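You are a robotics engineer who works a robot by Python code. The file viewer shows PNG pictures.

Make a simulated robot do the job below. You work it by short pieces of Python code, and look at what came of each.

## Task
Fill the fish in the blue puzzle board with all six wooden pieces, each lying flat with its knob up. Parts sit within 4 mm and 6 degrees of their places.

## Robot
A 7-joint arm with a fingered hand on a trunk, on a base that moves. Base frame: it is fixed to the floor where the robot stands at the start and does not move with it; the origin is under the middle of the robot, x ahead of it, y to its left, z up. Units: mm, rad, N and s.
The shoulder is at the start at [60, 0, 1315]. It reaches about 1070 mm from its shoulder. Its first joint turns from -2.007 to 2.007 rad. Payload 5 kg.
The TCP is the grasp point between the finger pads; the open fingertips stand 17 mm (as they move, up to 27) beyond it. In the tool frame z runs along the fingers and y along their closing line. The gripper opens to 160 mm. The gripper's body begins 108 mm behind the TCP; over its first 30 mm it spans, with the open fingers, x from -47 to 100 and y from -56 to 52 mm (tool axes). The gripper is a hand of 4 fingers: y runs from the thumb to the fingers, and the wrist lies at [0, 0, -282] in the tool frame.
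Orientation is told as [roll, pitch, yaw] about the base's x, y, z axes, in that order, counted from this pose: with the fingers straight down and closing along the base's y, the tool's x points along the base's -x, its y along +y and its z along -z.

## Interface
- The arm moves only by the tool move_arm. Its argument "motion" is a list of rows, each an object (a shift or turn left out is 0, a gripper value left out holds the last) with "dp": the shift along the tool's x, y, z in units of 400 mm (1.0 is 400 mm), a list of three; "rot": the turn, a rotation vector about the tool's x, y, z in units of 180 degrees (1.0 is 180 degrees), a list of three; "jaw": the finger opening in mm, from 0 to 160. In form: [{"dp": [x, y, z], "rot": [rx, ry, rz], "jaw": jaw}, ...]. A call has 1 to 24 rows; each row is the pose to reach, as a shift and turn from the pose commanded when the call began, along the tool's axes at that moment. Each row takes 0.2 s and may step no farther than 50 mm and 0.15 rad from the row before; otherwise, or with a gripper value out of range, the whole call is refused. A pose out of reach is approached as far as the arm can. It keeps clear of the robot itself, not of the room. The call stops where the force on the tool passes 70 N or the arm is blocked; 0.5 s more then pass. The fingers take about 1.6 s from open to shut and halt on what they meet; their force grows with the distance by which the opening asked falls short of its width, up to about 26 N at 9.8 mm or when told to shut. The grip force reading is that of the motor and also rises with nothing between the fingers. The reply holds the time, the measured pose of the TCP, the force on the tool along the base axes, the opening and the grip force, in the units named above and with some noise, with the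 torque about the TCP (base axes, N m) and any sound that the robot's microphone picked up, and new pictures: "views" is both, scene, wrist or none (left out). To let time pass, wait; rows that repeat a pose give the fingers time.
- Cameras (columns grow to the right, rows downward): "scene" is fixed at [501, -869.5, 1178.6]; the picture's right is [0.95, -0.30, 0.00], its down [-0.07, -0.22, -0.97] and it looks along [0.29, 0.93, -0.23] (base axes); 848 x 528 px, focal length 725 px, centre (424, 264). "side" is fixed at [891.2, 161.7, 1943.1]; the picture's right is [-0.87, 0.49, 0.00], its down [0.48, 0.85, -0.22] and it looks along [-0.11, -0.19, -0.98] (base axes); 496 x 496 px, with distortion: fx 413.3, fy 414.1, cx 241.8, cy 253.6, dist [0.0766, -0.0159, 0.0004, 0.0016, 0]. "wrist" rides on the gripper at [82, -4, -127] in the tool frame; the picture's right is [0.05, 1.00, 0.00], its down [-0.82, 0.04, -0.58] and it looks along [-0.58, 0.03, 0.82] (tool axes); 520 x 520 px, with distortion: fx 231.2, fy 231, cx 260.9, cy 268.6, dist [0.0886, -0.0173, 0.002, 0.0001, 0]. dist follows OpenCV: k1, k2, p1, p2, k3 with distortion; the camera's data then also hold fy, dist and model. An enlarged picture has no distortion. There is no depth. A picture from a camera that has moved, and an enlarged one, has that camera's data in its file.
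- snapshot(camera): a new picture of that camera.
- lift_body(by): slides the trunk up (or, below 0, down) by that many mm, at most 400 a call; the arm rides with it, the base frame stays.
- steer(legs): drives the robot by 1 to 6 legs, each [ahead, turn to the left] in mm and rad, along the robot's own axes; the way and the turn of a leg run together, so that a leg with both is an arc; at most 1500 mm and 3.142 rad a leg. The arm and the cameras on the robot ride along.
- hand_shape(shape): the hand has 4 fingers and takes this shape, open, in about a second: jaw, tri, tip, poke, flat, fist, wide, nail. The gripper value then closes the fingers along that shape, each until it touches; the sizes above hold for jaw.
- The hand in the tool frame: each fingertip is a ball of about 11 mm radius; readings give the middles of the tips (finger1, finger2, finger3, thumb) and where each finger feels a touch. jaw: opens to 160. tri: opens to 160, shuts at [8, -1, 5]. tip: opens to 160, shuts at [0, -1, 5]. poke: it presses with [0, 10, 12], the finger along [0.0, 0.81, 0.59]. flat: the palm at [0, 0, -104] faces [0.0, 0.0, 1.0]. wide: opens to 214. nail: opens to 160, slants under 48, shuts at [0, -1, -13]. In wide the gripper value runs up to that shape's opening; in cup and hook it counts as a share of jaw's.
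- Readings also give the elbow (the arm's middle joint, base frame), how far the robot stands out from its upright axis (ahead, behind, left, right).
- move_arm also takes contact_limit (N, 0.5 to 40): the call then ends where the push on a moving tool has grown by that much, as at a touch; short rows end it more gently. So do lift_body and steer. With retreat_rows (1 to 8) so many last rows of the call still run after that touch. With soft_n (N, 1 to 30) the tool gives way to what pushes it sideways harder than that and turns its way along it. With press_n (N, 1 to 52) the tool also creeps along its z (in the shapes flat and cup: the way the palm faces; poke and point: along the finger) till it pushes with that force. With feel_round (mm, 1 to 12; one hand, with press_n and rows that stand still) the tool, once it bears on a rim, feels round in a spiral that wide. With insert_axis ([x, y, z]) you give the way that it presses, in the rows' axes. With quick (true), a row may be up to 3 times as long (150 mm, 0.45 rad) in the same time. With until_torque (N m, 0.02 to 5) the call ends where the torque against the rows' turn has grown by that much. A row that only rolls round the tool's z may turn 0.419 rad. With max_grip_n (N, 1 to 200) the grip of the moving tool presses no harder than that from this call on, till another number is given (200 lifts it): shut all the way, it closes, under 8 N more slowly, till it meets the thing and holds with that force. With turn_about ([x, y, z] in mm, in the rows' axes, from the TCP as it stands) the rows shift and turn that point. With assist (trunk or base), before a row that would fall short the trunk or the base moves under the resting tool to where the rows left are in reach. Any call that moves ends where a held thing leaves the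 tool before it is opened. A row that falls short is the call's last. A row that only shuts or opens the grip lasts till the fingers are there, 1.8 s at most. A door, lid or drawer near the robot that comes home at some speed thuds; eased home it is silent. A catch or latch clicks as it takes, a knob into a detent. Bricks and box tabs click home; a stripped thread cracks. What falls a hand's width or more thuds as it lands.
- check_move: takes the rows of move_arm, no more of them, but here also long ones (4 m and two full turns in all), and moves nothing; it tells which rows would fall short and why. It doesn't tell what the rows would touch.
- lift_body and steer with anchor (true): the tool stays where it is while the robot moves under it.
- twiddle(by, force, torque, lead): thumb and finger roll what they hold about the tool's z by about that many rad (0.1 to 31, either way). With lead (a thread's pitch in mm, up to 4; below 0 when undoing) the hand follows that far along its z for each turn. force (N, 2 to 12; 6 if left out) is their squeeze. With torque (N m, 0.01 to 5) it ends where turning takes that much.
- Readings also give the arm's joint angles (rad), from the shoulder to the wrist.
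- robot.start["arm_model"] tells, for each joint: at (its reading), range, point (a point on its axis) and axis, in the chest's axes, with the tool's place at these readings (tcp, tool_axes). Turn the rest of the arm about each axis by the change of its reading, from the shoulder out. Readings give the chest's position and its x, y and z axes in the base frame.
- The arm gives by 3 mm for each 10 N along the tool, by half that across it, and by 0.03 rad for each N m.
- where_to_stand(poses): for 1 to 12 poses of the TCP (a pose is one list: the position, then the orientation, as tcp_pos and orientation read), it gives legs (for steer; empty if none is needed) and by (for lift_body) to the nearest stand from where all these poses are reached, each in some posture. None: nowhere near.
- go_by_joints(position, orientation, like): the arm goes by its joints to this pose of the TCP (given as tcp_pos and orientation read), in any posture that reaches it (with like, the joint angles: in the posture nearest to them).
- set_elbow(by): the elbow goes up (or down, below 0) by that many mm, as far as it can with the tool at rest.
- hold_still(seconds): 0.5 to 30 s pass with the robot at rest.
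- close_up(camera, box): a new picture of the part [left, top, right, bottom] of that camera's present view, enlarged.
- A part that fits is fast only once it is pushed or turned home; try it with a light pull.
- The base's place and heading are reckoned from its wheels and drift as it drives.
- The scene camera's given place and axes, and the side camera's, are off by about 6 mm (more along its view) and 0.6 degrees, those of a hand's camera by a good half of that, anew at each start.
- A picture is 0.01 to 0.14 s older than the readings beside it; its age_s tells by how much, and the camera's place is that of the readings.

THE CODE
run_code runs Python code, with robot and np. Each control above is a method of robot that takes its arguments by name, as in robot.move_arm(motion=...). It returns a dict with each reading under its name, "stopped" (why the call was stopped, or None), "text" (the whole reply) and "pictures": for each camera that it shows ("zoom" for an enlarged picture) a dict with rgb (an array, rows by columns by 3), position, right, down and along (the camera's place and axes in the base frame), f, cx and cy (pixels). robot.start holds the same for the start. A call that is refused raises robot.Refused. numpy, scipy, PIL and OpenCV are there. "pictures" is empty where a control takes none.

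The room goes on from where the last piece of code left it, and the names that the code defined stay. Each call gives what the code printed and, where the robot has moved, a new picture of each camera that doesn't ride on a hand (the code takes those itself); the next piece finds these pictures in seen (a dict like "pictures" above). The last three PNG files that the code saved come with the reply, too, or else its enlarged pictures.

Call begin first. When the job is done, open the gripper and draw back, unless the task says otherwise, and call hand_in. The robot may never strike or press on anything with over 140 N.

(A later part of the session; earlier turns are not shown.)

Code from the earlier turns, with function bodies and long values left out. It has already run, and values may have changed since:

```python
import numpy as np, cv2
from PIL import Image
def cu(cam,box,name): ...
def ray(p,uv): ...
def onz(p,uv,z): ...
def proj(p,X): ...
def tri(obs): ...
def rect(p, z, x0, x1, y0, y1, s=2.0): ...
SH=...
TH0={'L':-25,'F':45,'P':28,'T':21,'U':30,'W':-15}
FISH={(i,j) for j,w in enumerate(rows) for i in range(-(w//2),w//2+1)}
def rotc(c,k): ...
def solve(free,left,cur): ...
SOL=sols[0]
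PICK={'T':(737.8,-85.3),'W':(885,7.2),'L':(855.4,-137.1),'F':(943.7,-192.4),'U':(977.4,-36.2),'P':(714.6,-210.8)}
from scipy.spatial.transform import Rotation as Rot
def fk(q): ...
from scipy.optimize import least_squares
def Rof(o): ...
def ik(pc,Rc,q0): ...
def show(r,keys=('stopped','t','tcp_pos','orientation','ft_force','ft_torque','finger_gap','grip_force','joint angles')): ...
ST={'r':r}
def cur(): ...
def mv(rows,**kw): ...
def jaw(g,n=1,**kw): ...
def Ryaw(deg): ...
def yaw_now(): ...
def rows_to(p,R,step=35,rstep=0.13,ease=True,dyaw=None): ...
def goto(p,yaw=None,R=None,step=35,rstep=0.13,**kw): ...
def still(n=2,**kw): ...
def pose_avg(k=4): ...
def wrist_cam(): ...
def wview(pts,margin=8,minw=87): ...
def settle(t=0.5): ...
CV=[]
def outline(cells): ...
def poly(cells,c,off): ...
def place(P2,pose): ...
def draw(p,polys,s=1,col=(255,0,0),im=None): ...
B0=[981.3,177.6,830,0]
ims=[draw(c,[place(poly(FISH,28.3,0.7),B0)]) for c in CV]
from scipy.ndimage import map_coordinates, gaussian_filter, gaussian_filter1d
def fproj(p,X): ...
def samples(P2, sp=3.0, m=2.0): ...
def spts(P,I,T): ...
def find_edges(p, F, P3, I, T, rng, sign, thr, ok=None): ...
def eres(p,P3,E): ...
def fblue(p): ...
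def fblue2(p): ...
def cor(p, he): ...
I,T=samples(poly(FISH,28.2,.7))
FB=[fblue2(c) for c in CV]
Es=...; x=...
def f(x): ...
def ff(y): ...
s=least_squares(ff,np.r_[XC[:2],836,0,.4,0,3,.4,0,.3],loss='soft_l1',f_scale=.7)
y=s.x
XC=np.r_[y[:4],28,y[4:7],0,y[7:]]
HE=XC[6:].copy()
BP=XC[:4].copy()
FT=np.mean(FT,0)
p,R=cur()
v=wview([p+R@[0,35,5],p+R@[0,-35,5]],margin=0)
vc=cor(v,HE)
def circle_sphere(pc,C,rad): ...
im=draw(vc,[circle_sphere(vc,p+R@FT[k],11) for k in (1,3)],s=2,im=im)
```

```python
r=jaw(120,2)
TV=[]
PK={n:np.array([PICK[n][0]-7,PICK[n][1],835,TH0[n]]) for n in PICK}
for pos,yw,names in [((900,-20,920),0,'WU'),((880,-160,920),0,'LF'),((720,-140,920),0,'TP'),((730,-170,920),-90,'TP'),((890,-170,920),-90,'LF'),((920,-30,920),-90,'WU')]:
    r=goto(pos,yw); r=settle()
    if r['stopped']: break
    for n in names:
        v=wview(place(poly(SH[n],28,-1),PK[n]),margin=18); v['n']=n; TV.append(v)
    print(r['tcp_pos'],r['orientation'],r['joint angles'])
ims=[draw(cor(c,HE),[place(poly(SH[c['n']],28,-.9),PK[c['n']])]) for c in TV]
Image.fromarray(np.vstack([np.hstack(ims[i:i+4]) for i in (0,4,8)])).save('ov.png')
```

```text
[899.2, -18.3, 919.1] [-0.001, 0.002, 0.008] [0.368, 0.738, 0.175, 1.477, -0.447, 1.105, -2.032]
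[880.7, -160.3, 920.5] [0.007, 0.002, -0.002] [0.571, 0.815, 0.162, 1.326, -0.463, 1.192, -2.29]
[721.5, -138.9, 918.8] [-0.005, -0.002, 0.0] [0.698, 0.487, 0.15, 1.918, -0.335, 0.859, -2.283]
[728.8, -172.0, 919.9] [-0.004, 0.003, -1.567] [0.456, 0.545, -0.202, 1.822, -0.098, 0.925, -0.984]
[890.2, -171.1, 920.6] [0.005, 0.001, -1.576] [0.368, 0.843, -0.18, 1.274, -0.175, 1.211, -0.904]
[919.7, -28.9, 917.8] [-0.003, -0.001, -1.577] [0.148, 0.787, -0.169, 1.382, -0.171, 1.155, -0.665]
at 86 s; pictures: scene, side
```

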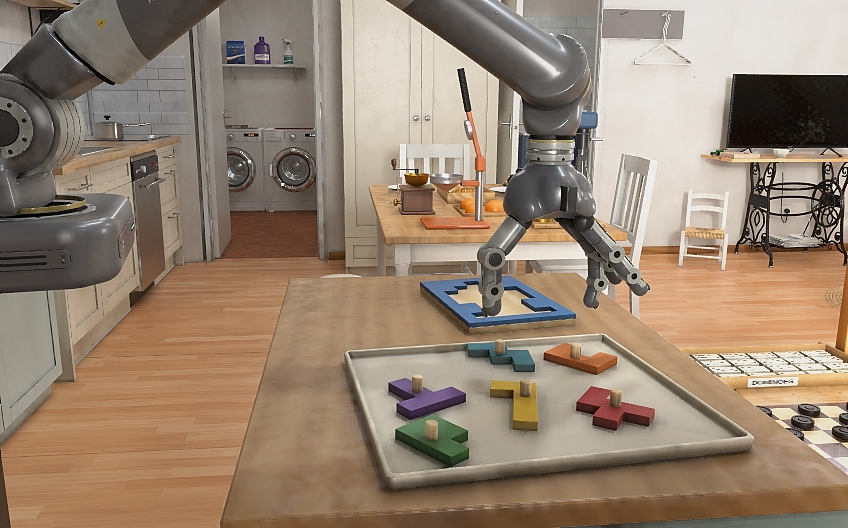

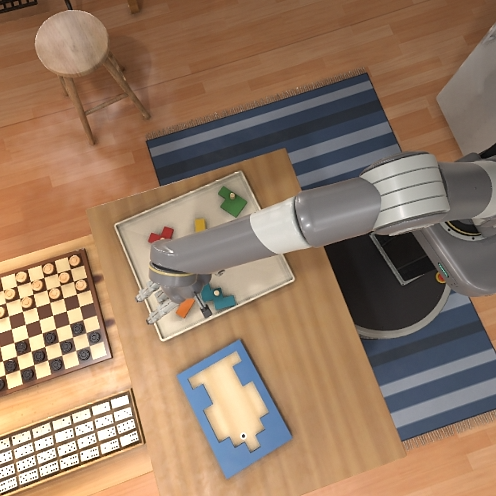

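View /workdir/runs/start0/ov.png

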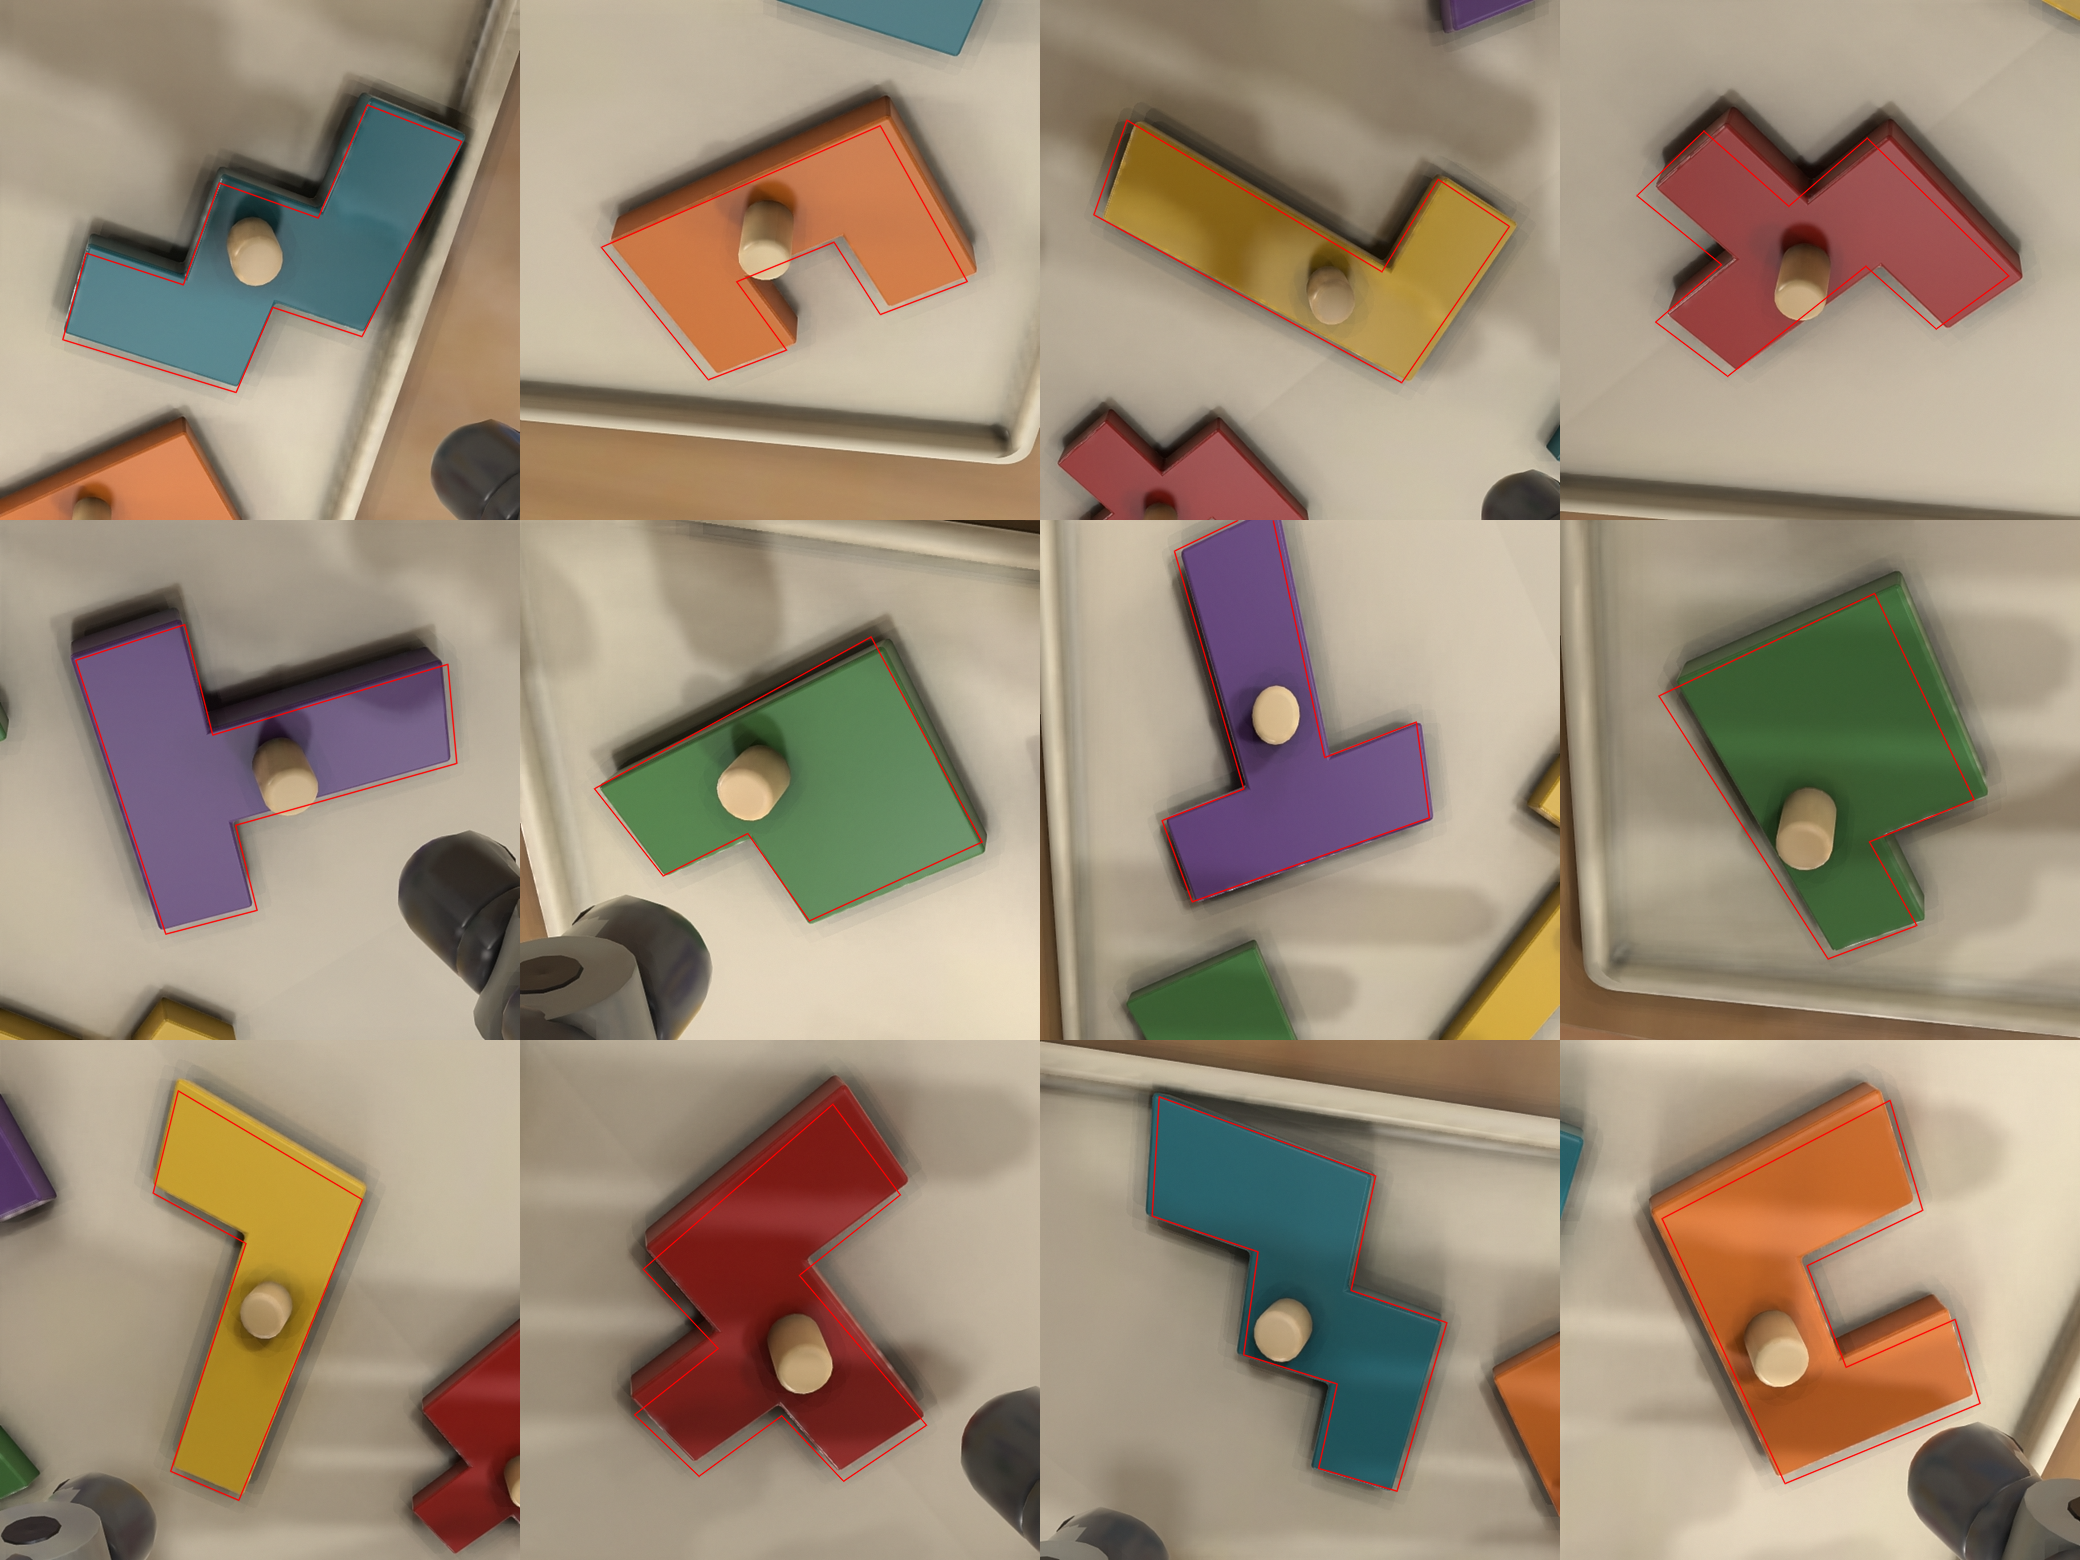

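```python
HUE={'W':(88,104),'U':(5,16),'L':(18,29),'F':(170,185),'T':(125,150),'P':(45,75)}
SMIN={'W':70,'U':130,'L':140,'F':100,'T':55,'P':60}
WV={'W':(-1,.4,.7),'U':(1,-1.1,-0.1),'L':(.3,.5,-1),'F':(1,-1.15,0.05),'T':(.2,-1,1),'P':(-1,1.4,-.35)}
def fpiece(p,n):
    a=p['rgb'].astype(float); F=a@np.array(WV[n])
    hsv=cv2.cvtColor(cv2.GaussianBlur(p['rgb'],(0,0),1),cv2.COLOR_RGB2HSV).astype(int); h=hsv[...,0]
    if n=='F': h=np.where(h<90,h+180,h)
    ok=(h>=HUE[n][0])&(h<=HUE[n][1])&(hsv[...,1]>SMIN[n])&(hsv[...,2]>25)
    G=F/(a.sum(2)+30)*330
    return F,G,ok
SHR=0.9; THK=12.
def piece_edges(pc,n,pose,FG,rng,shr=None,thk=None):
    shr=SHR if shr is None else shr; thk=THK if thk is None else thk
    F,G,ok=FG; P2=poly(SH[n],28,-shr); I,T=samples(P2,2.,2.5)
    Pt=place(P2,pose); up=np.cross(Pt[1]-Pt[0],Pt[2]-Pt[1]); up/=np.linalg.norm(up); up*=np.sign(up[2]); Pb=Pt-up*thk
    X=spts(Pt,I,T); d=Pt[(I+1)%len(Pt)]-Pt[I]; d/=np.linalg.norm(d,axis=1,keepdims=True); out=np.cross(d,up)
    vis=((pc['position']-X)*out).sum(1)>0
    u=fproj(pc,X); t=fproj(pc,X+d)-u; t/=np.linalg.norm(t,axis=1,keepdims=True)
    w=fproj(pc,X-up*thk)-u; wh=np.abs(w[:,0]*t[:,1]-w[:,1]*t[:,0])
    k=~vis; k2=vis&(wh>2*rng+3)
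    kk=k|k2
    Et=find_edges(pc,F,Pt,I[kk],T[kk],rng,1,2.0,ok)
    kb=vis&(wh>3)
    Eb=find_edges(pc,G,Pb,I[kb],T[kb],rng,1,2.0,ok) if kb.any() else None
    return Et,Eb
def piece_res(pc,n,pose,E,shr=None,thk=None,wb=0.35):
    shr=SHR if shr is None else shr; thk=THK if thk is None else thk
    Pt=place(poly(SH[n],28,-shr),pose); up=np.cross(Pt[1]-Pt[0],Pt[2]-Pt[1]); up/=np.linalg.norm(up); up*=np.sign(up[2])
    r=[eres(pc,Pt,E[0])]
    if E[1] is not None and len(E[1][0]): r.append(wb*eres(pc,Pt-up*thk,E[1]))
    return np.concatenate(r)
def drawE(im,E,s=1,col=(0,255,0)):
    for e in E:
        if e is None: continue
        for q in e[2]: cv2.circle(im,(int(q[0]*s),int(q[1]*s)),1,col,-1)
    return im
ims=[];FITS={}
for v in TV:
    n=v['n'];pc=cor(v,HE);FG=fpiece(v,n); x=np.r_[PK[n],SHR,THK]
    for rng in (16,10,5,3,3):
        E=piece_edges(pc,n,x[:4],FG,rng,x[4],x[5])
        w=3 if rng>4 else .3
        s=least_squares(lambda y:np.r_[piece_res(pc,n,y[:4],E,y[4],y[5]),w*(y[2]-835),10*w*(y[4]-SHR),w*(y[5]-THK)],x,loss='soft_l1',f_scale=max(.5,rng/6)); x=s.x
    print(n,x.round(2),len(s.fun),np.median(np.abs(s.fun)).round(2)); FITS.setdefault(n,[]).append(x)
    ims.append(drawE(draw(pc,[place(poly(SH[n],28,-x[4]),x[:4])]),E))
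Image.fromarray(np.vstack([np.hstack(ims[i:i+4]) for i in (0,4,8)])).save('ov.png')
```

```text
W [876.48   7.9  833.64 -15.54   0.6   12.  ] 101 0.12
U [968.41 -34.03 833.75  30.62   0.44   9.88] 189 0.14
L [ 848.6  -134.39  834.13  -24.33    0.75    7.06] 157 0.24
F [ 936.12 -188.51  833.98   42.98    0.98    2.47] 82 0.07
T [731.41 -86.15 831.71  20.82   0.43  12.  ] 142 0.26
P [ 709.66 -209.91  833.66   26.11    1.12    4.99] 88 0.06
T [732.43 -85.32 833.03  20.74   0.41  12.  ] 125 0.19
P [ 710.31 -209.79  832.8    26.1     1.13    4.97] 98 0.09
L [ 848.78 -134.66  834.62  -24.51    0.93   11.9 ] 102 0.05
F [ 936.69 -188.86  833.57   42.94    0.51   10.18] 159 0.1
W [876.22   7.25 834.01 -15.52   0.6   12.  ] 96 0.09
U [968.35 -34.84 832.96  30.44   0.43   9.95] 193 0.09
at 86 s; pictures: none, as the robot has not moved
```

View /workdir/runs/start0/ov.png

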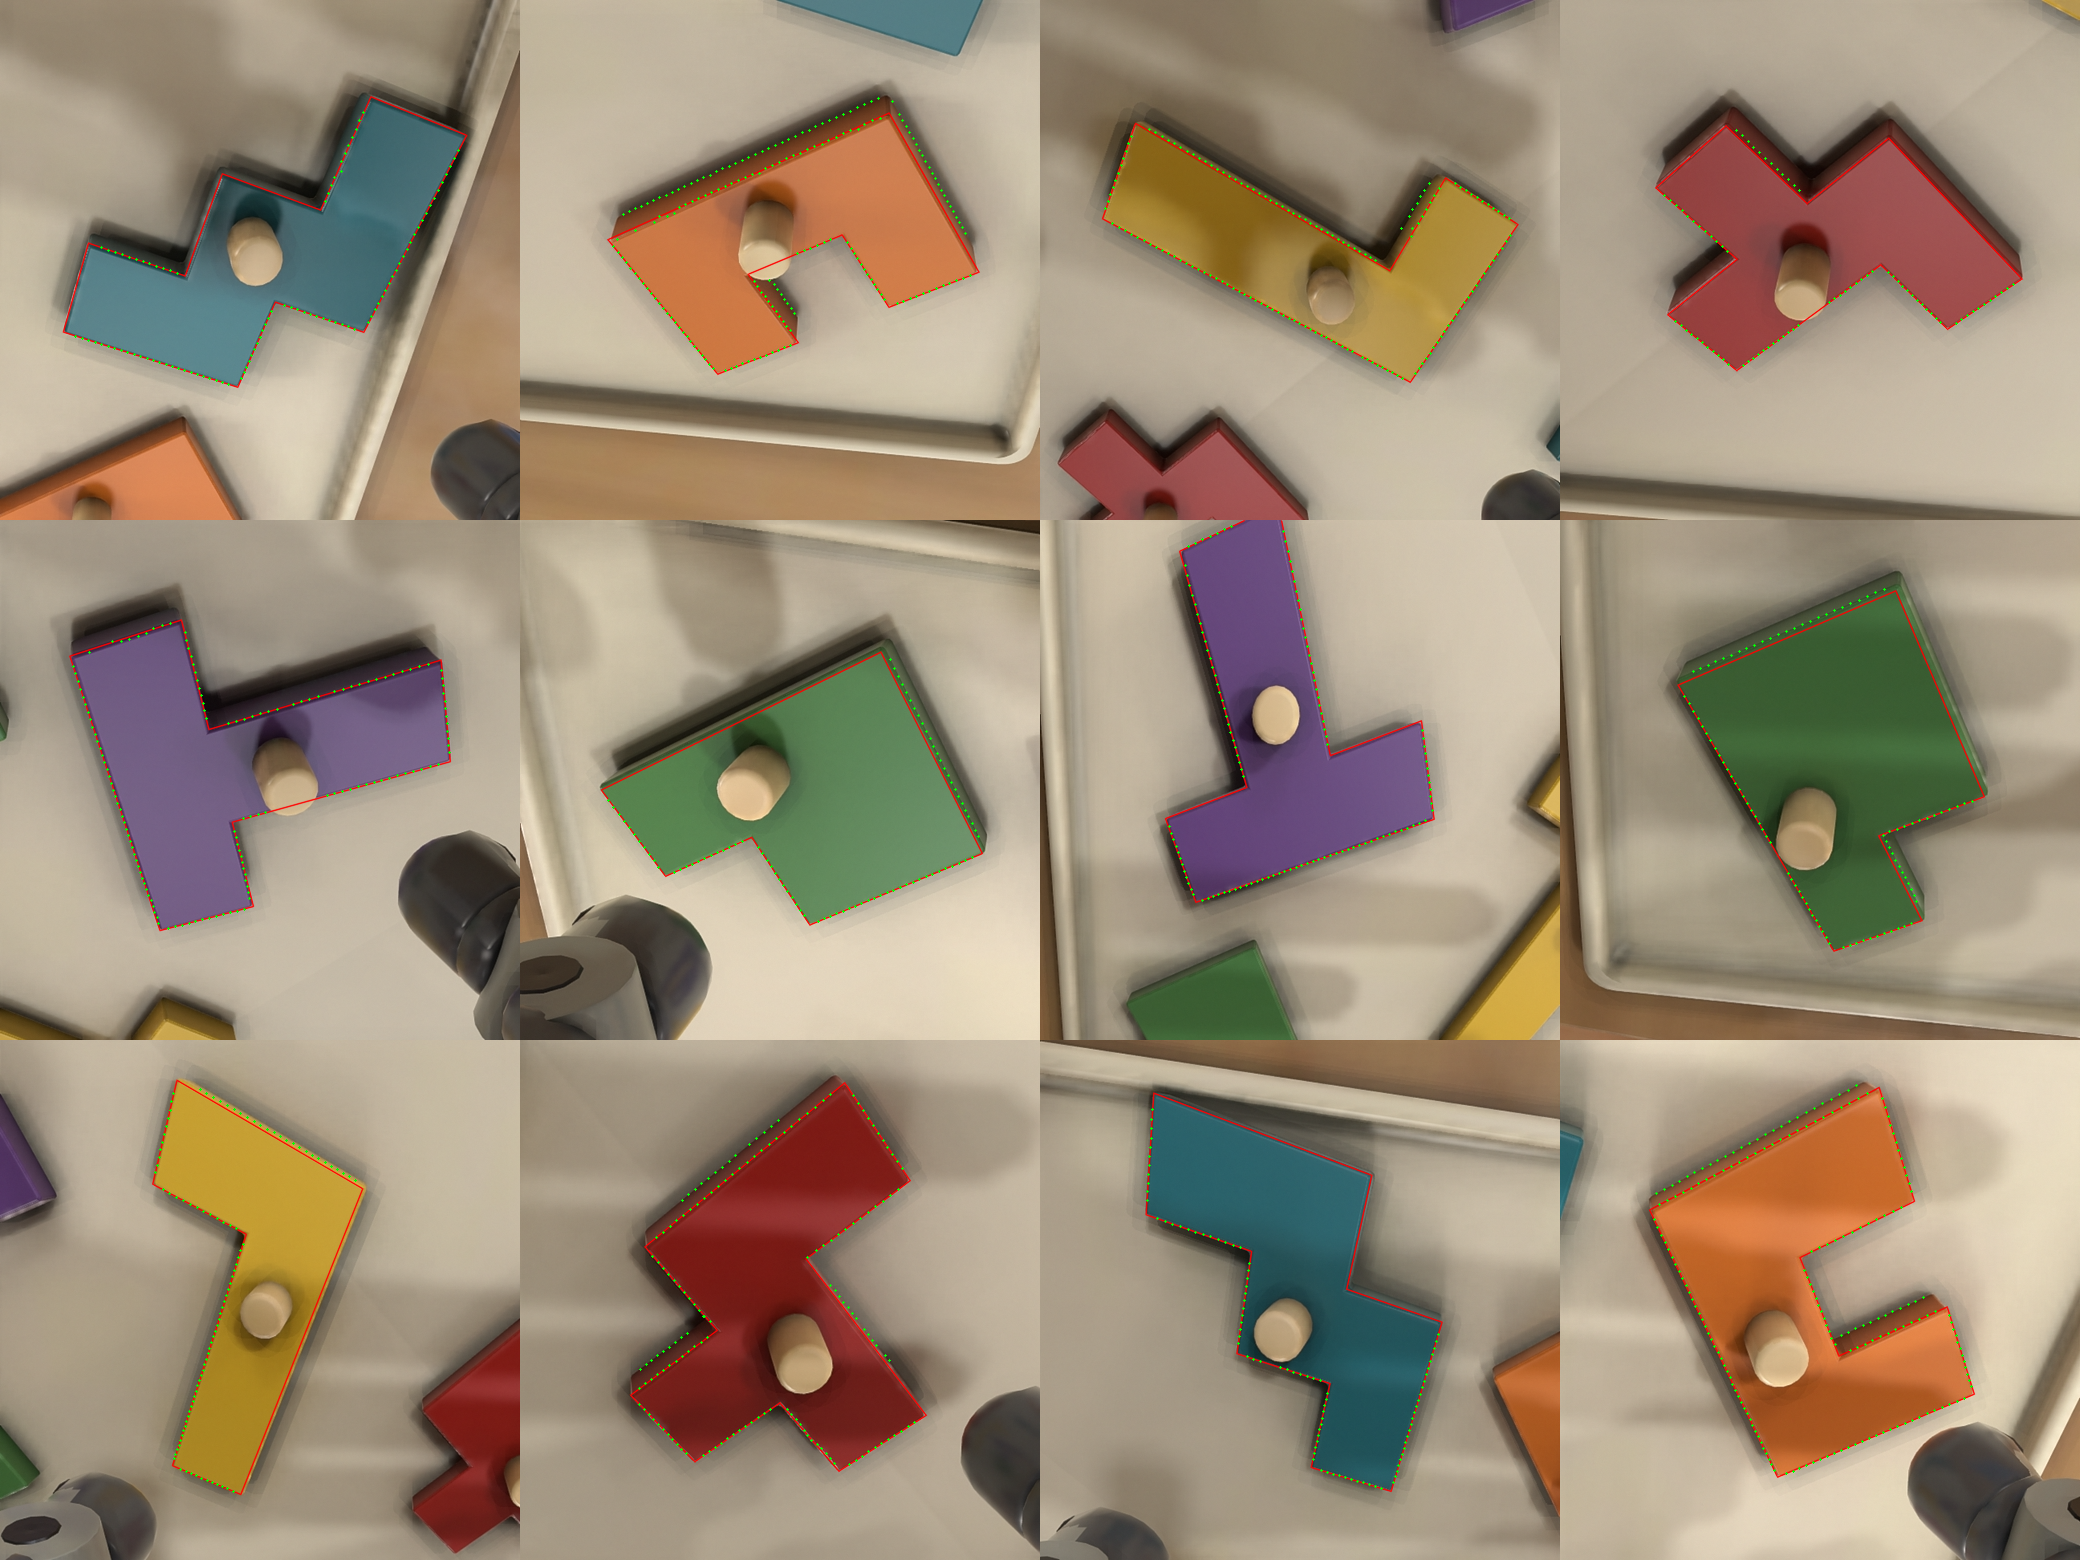

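```python
SHR=0.45;THK=10.
def fit_piece(v,n,x0,rngs=(12,7,4,2.5,2.5),zw=.3,tilt=False,tw=0.2,pc=None):
    if pc is None: pc=cor(v,HE)
    FG=fpiece(v,n); x=np.array(x0,float); x0=x.copy()
    for rng in rngs:
        E=piece_edges(pc,n,x,FG,rng)
        w=max(zw,3) if rng>4 else zw
        def f(y):
            r=[piece_res(pc,n,y,E),[w*(y[2]-x0[2])]]
            if len(y)>4: r.append((max(tw,3) if rng>4 else tw)*(y[4:6]-x0[4:6]))
            return np.concatenate(r)
        s=least_squares(f,x,loss='soft_l1',f_scale=max(.4,rng/6)); x=s.x
    return x,E,len(s.fun),np.median(np.abs(s.fun))
FITS={}
for v in TV:
    n=v['n']; x,E,N,m=fit_piece(v,n,[*PK[n][:2],833.3,PK[n][3]],rngs=(16,10,5,3,3)); print(n,x.round(2),N,round(m,2)); FITS.setdefault(n,[]).append(x)
PK={n:np.mean(FITS[n],0) for n in FITS}
def target(n,B=None):
    B=BP if B is None else B
    k,o=SOL[n]; X=place(np.array([o])*28.,B)[0]; return np.r_[X,B[3]+90*k]
ORDER='TWLFUP'
wrap=lambda a:(a+180)%360-180
def clear(c,yw,others):
    R=Ryaw(yw)[:2,:2]; m1=m2=999
    for o in others:
        l=R.T@(np.array(o[:2])-c[:2])
        m1=min(m1,np.hypot(l[0],max(0,abs(l[1])-35)))
        m2=min(m2,np.hypot(abs(l[0])-30,max(0,abs(l[1]-118)-6)))
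    return round(m1),round(m2)
for i,n in enumerate(ORDER):
    com=np.mean(SH[n],0); a=np.degrees(np.arctan2(com[1],com[0]))+PK[n][3]-90
    d=wrap(target(n)[3]-PK[n][3])
    for yw in (a-360,a-180,a,a+180):
        for dd in (d,d-360*np.sign(d)):
            if -215<yw<60 and -215<yw+dd<60:
                for off in (-20,0,20):
                    print(n,off,round(yw+off),round(yw+dd+off),clear(PK[n],yw+off,[PK[m] for m in ORDER[i+1:]]),clear(target(n),yw+dd+off,[target(m) for m in ORDER[:i]]))
```

```text
W [876.84   8.08 832.61 -15.54] 100 0.26
U [968.34 -34.03 833.81  30.58] 181 0.12
L [ 848.74 -134.22  832.73  -24.45] 119 0.1
F [ 935.95 -188.49  833.28   43.02] 141 0.16
T [731.37 -86.17 831.8   20.85] 142 0.25
P [ 711.81 -211.9   828.22   25.73] 128 0.37
T [732.42 -85.32 833.26  20.74] 123 0.22
P [ 710.36 -212.3   828.09   26.43] 112 0.36
L [ 849.41 -134.43  834.62  -24.51] 77 0.04
F [ 936.78 -189.    833.23   42.96] 160 0.1
W [876.18   7.22 833.41 -15.55] 98 0.22
U [968.33 -34.81 833.05  30.44] 191 0.09
T -20 -179 -200 (94, 8) (999, 999)
T 0 -159 -180 (99, 34) (999, 999)
T 20 -139 -160 (97, 27) (999, 999)
T -20 1 -20 (94, 118) (999, 999)
T 0 21 0 (99, 158) (999, 999)
T 20 41 20 (97, 195) (999, 999)
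W -20 -81 -155 (75, 39) (51, 91)
W 0 -61 -135 (85, 74) (40, 73)
W 20 -41 -115 (97, 108) (28, 62)
L -20 -89 25 (76, 36) (28, 152)
L 0 -69 45 (86, 31) (31, 135)
L 20 -49 65 (98, 43) (41, 115)
F -20 23 -110 (130, 60) (79, 97)
F 0 43 -90 (140, 101) (84, 124)
F 20 63 -70 (152, 114) (79, 149)
U -20 -79 -20 (281, 409) (17, 71)
U 0 -59 0 (278, 424) (28, 56)
U 20 -39 20 (279, 416) (28, 55)
P -20 -57 -84 (999, 999) (38, 35)
P 0 -37 -64 (999, 999) (47, 37)
P 20 -17 -44 (999, 999) (44, 43)
at 86 s; pictures: none, as the robot has not moved
```

```python
PK['P']=np.array([710,-209.9,833.3,26.1])
for n in PK: PK[n][2]=833.3
def rel(d=(0,0,0),rv=(0,0,0),n=None,step=20,rstep=.1,hold=0,**kw):
    # d: world mm; rv: world rotation vector in degrees
    p,R=cur(); dt=R.T@np.array(d,float); rt=R.T@np.radians(rv)
    if n is None: n=max(1,int(np.ceil(max(np.linalg.norm(dt)/step,np.linalg.norm(rt)/rstep))))
    rows=[{'dp':list(dt*i/n/400),'rot':list(rt*i/n/np.pi)} for i in range(1,n+1)]
    return mv(rows+[rows[-1]]*hold,**kw)
GY=0.7  # pinch centre along tool y
def knob_circ(pose,h): 
    t=np.linspace(0,2*np.pi,30); P=place(6.5*np.c_[np.cos(t),np.sin(t)],pose); return P+[0,0,h]
def look_piece(n,x0,name='ov.png',margin=10,**kw):
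    v=wview(place(poly(SH[n],28,0),x0),margin=margin); x,E,N,m=fit_piece(v,n,x0,**kw)
    pc=cor(v,HE); im=drawE(draw(pc,[place(poly(SH[n],28,-SHR),x),knob_circ(x,17)],s=2),E,2)
    Image.fromarray(im).save(name); p,R=v['tcp']
    print(n,'pose',x.round(2),'in tool',(R.T@(x[:3]-p)).round(2),'N',N,round(m,2)); return x,v
r=jaw(30,2)
r=goto((PK['T'][0],PK['T'][1],915),21); r=goto((PK['T'][0],PK['T'][1],878),21,step=15); r=settle(); show(r)
x,v=look_piece('T',PK['T'])
```

```text
{'stopped': None, 't': 93.3, 'tcp_pos': [731.9, -87.1, 877.8], 'orientation': [0.0, -0.002, 0.365], 'ft_force': [0.6, -0.1, 0.2], 'ft_torque': [-0.04, 0.02, -0.04], 'finger_gap': 29.9, 'grip_force': 0.0, 'joint angles': [0.672, 0.539, 0.236, 1.986, -0.393, 0.74, -2.438]}
T pose [731.9  -85.74 833.3   20.79] in tool [-0.39  1.27 44.5 ] N 1 0.0
at 93 s; pictures: scene, side, ov.png
```

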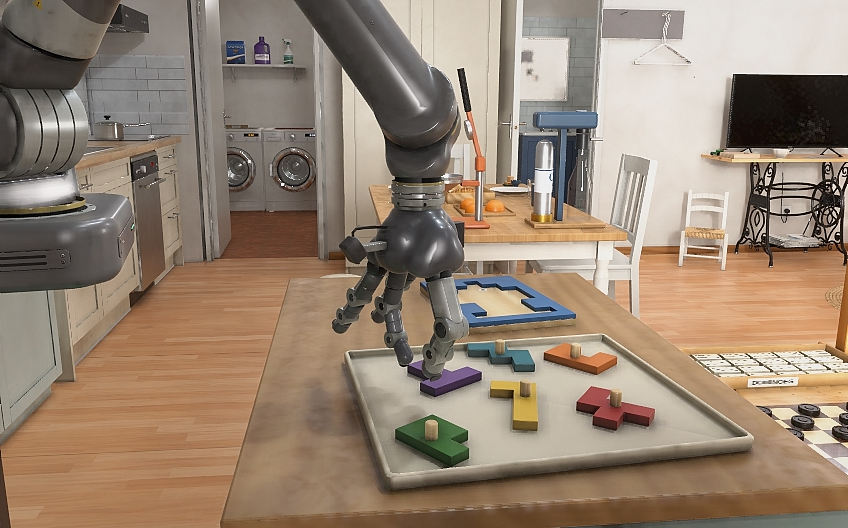

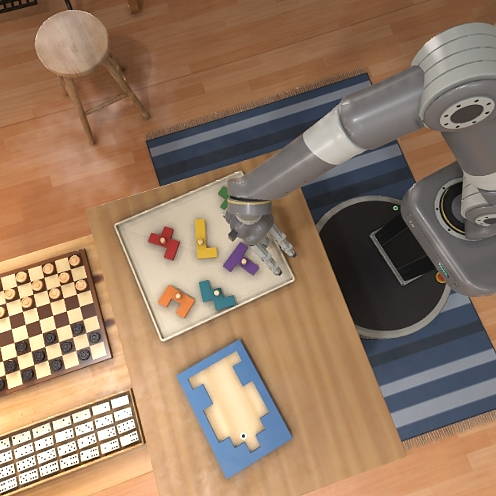

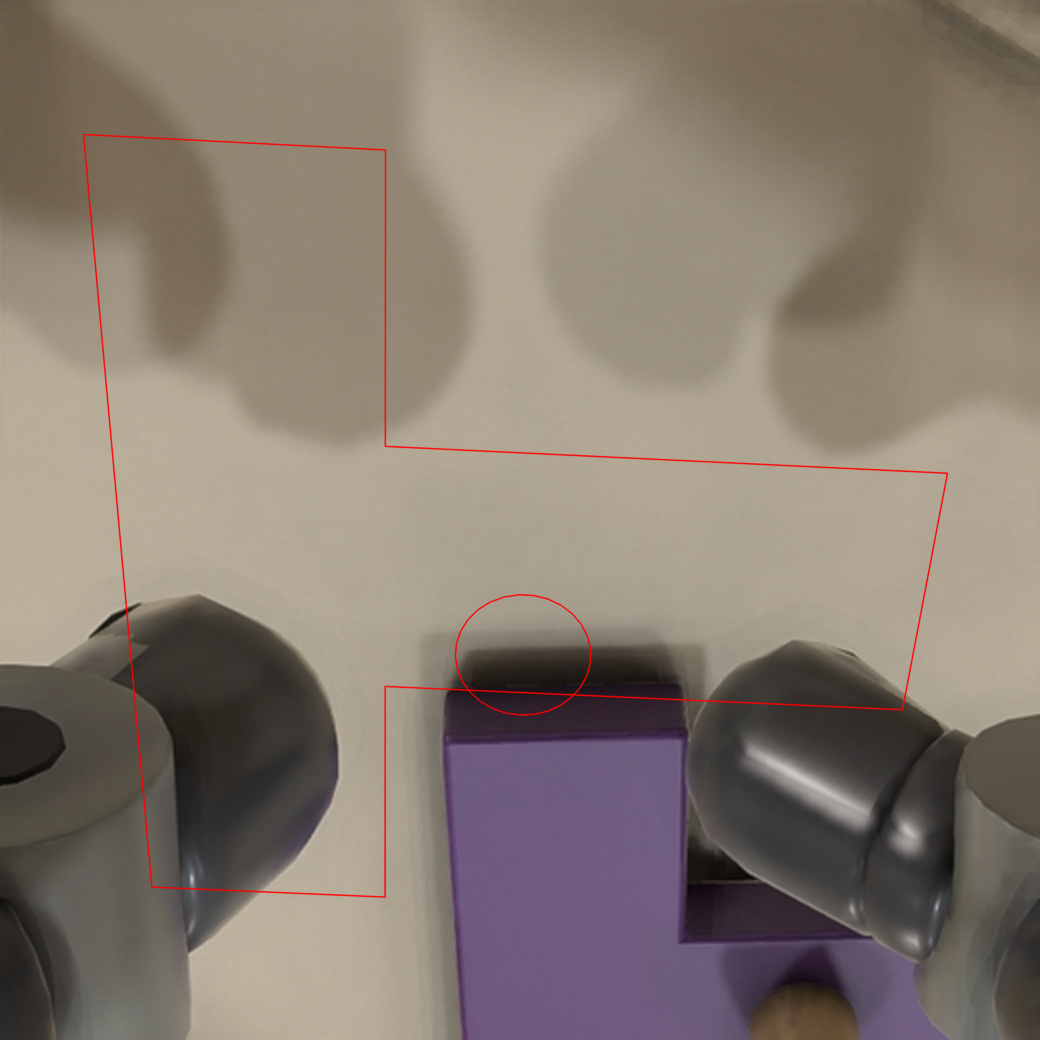

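```python
print(ST['r']['text'])
r=rel((0,0,60)); r=jaw(120,2); r=settle(1.0); show(r)
a=cu('scene',[340,320,680,490],'s1')
b=cu('side',[130,170,290,330],'s2')
w=robot.snapshot(camera='wrist')['pictures']['wrist']; w=dict(w); w['tcp']=cur()
im=draw(cor(w,HE),[place(poly(SH[n],28,-SHR),PK[n]) for n in PK]+[place(poly(FISH,28,.4),BP)],s=2)
Image.fromarray(im).save('ov.png')
```

```text
t: 93.3
tcp_pos: [731.9, -87.1, 877.8]
orientation: [0.0, -0.002, 0.365]
ft_force: [0.6, -0.1, 0.2]
mean force: [0.03, -0.36, 0.07]
ft_torque: [-0.04, 0.02, -0.04]
finger_gap: 29.9
grip_force: 0.0
shape: tip
fingertips: [[30.0, 123.0, -13.3], [0.2, 25.4, 6.6], [-30.2, 124.1, -15.7], [-0.1, -28.2, 3.8]]
joint angles: [0.672, 0.539, 0.236, 1.986, -0.393, 0.74, -2.438]
elbow: [479.3, 1.8, 1448.4]
trunk travel left (down, up): [-744.0, 246.0]
robot x, y, heading: [233.7, 139.1, -0.005]
stands out: [561.0, 302.0, 345.0, 345.0]
chest position: [235.1, 138.9, 1142.0]
chest axes: [[1.0, -0.0052, -0.0001], [0.0052, 1.0, 0.0], [0.0001, 0.0, 1.0]]
{'stopped': None, 't': 97.0, 'tcp_pos': [732.0, -86.4, 939.1], 'orientation': [0.0, -0.002, 0.365], 'ft_force': [0.1, 1.1, 0.4], 'ft_torque': [0.0, 0.0, -0.04], 'finger_gap': 119.2, 'grip_force': 0.0, 'joint angles': [0.698, 0.431, 0.265, 1.965, -0.393, 0.89, -2.517]}
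at 97 s; pictures: scene, side, s1.png, s2.png, ov.png
```

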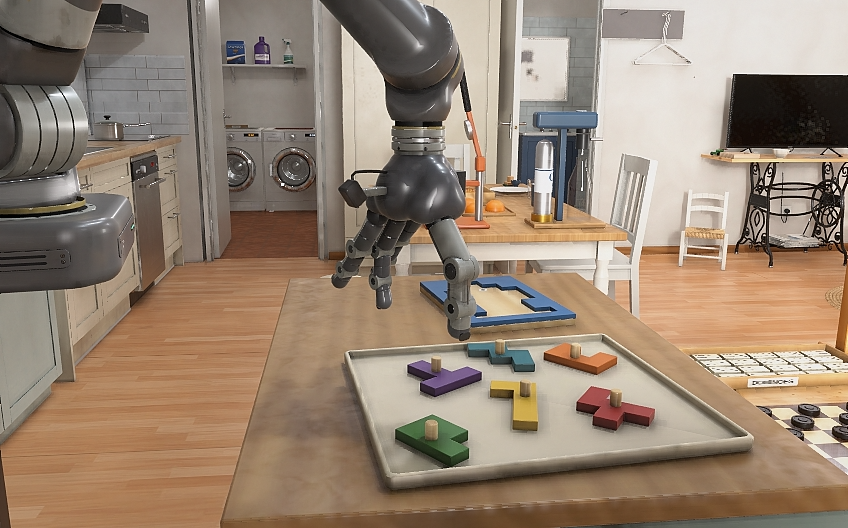

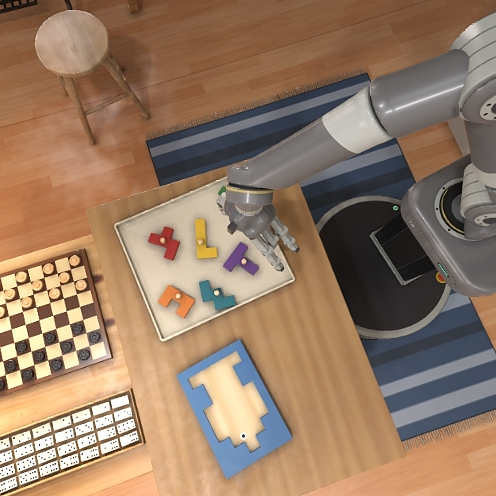

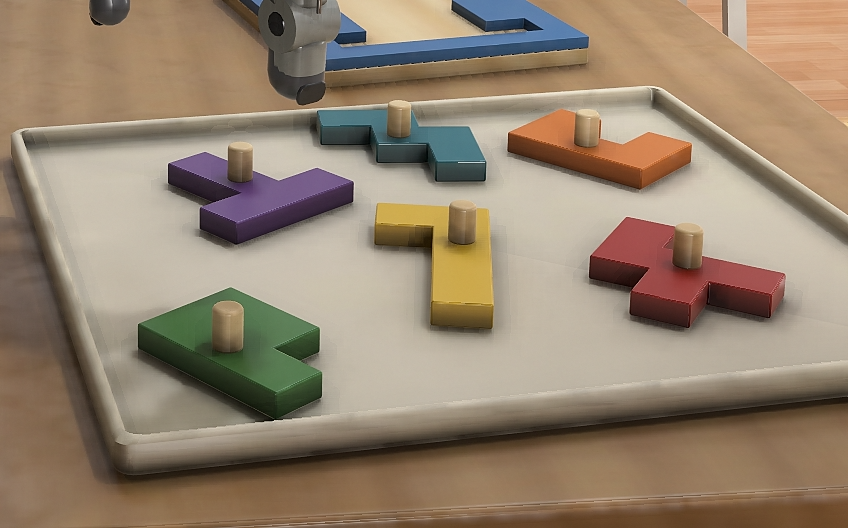

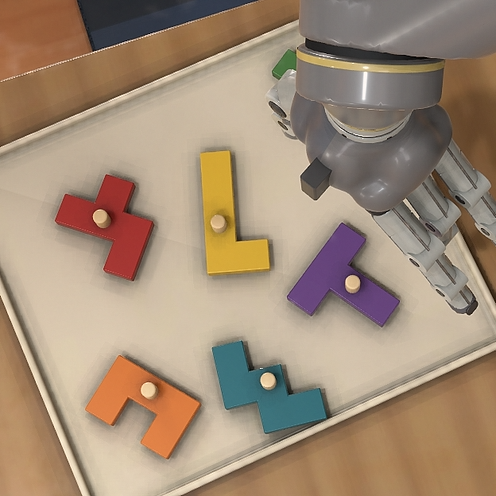

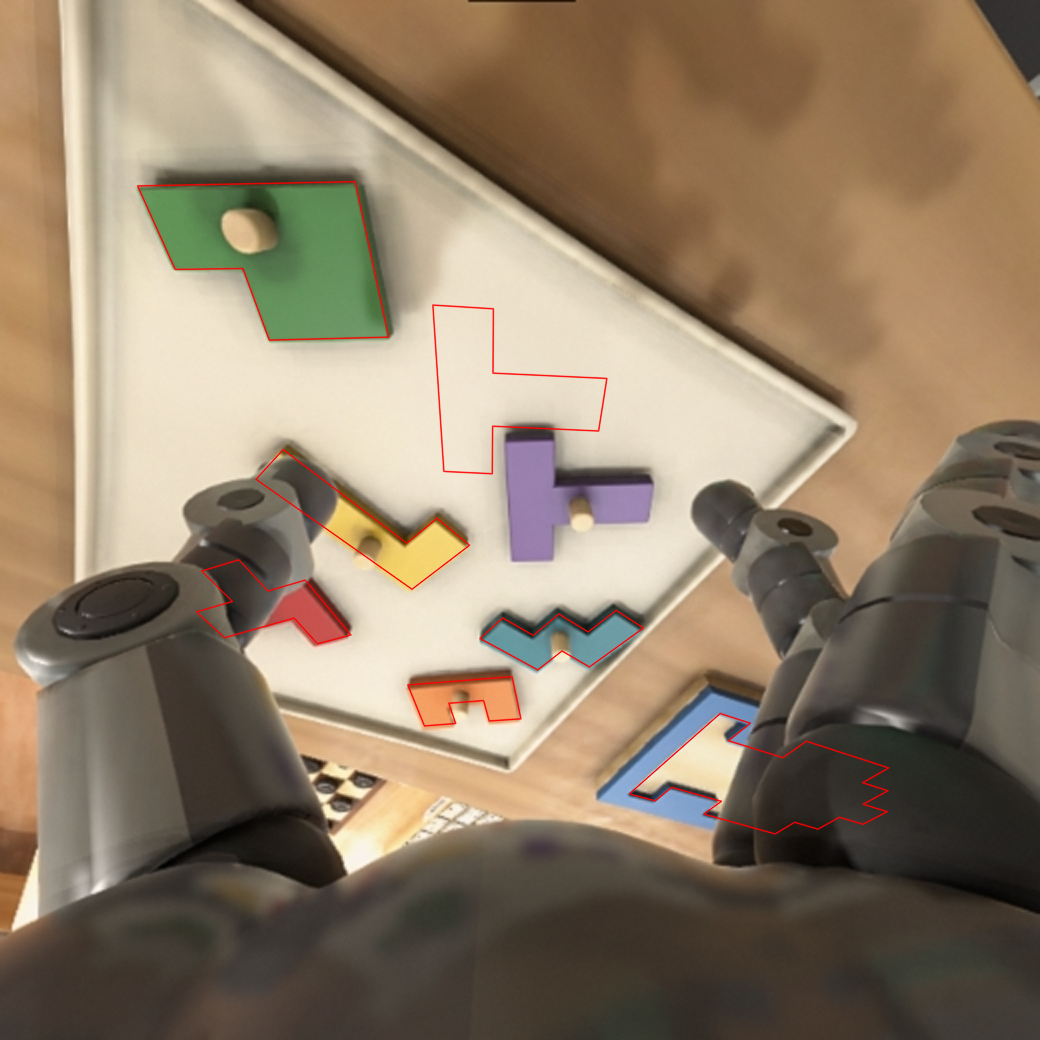

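View /workdir/runs/start0/ov.png

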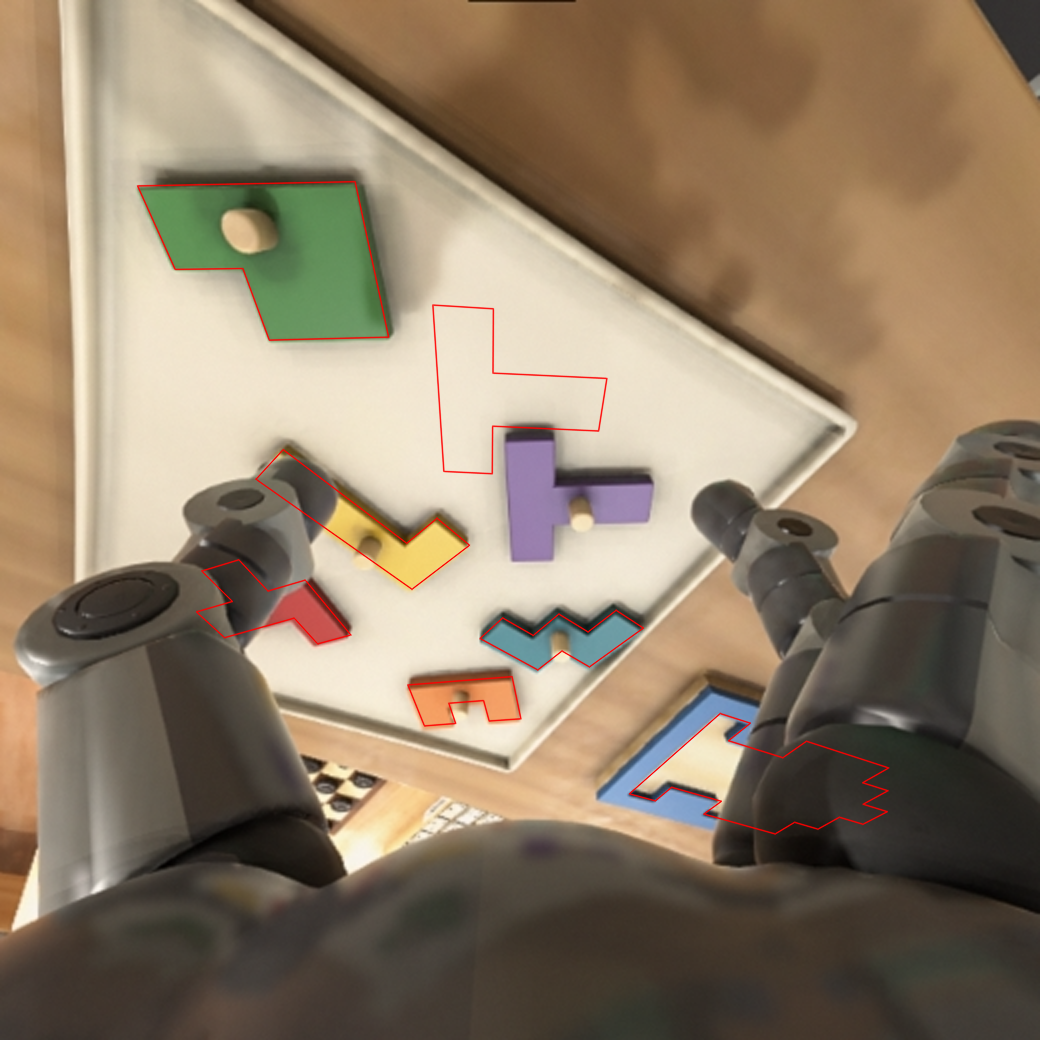

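```python
pc=cor(w,HE); c=onz(pc,[(581/2,498/2)],833.3)[0]; print(c)
x,v=look_piece('T',[c[0],c[1],833.3,25],name='a.png',rngs=(20,14,8,4,2.5,2.5),zw=3)
print('shift',x-PK['T'])
PK['T']=np.r_[x[:2],833.3,x[3]]
r=jaw(30,2)
yw=x[3]
r=goto((PK['T'][0],PK['T'][1],915),yw); r=goto((PK['T'][0],PK['T'][1],878),yw,step=15); r=settle(); show(r)
x,v=look_piece('T',PK['T'],name='b.png')
```

```text
[769.88916623 -31.38129767 833.3       ]
T pose [774.13 -30.7  834.49  25.19] in tool [-59.03  37.   104.73] N 144 0.23
shift [42.23153825 55.04531423  1.18592015  4.40022263]
{'stopped': None, 't': 102.0, 'tcp_pos': [774.1, -30.1, 877.4], 'orientation': [0.001, 0.001, 0.439], 'ft_force': [0.3, 0.2, -0.4], 'ft_torque': [0.0, 0.02, 0.02], 'finger_gap': 30.6, 'grip_force': 0.0, 'joint angles': [0.555, 0.579, 0.269, 1.925, -0.44, 0.78, -2.361]}
T pose [773.22 -31.86 834.61  25.3 ] in tool [ 1.5  -1.26 42.79] N 90 0.27
at 102 s; pictures: scene, side, a.png, b.png
```

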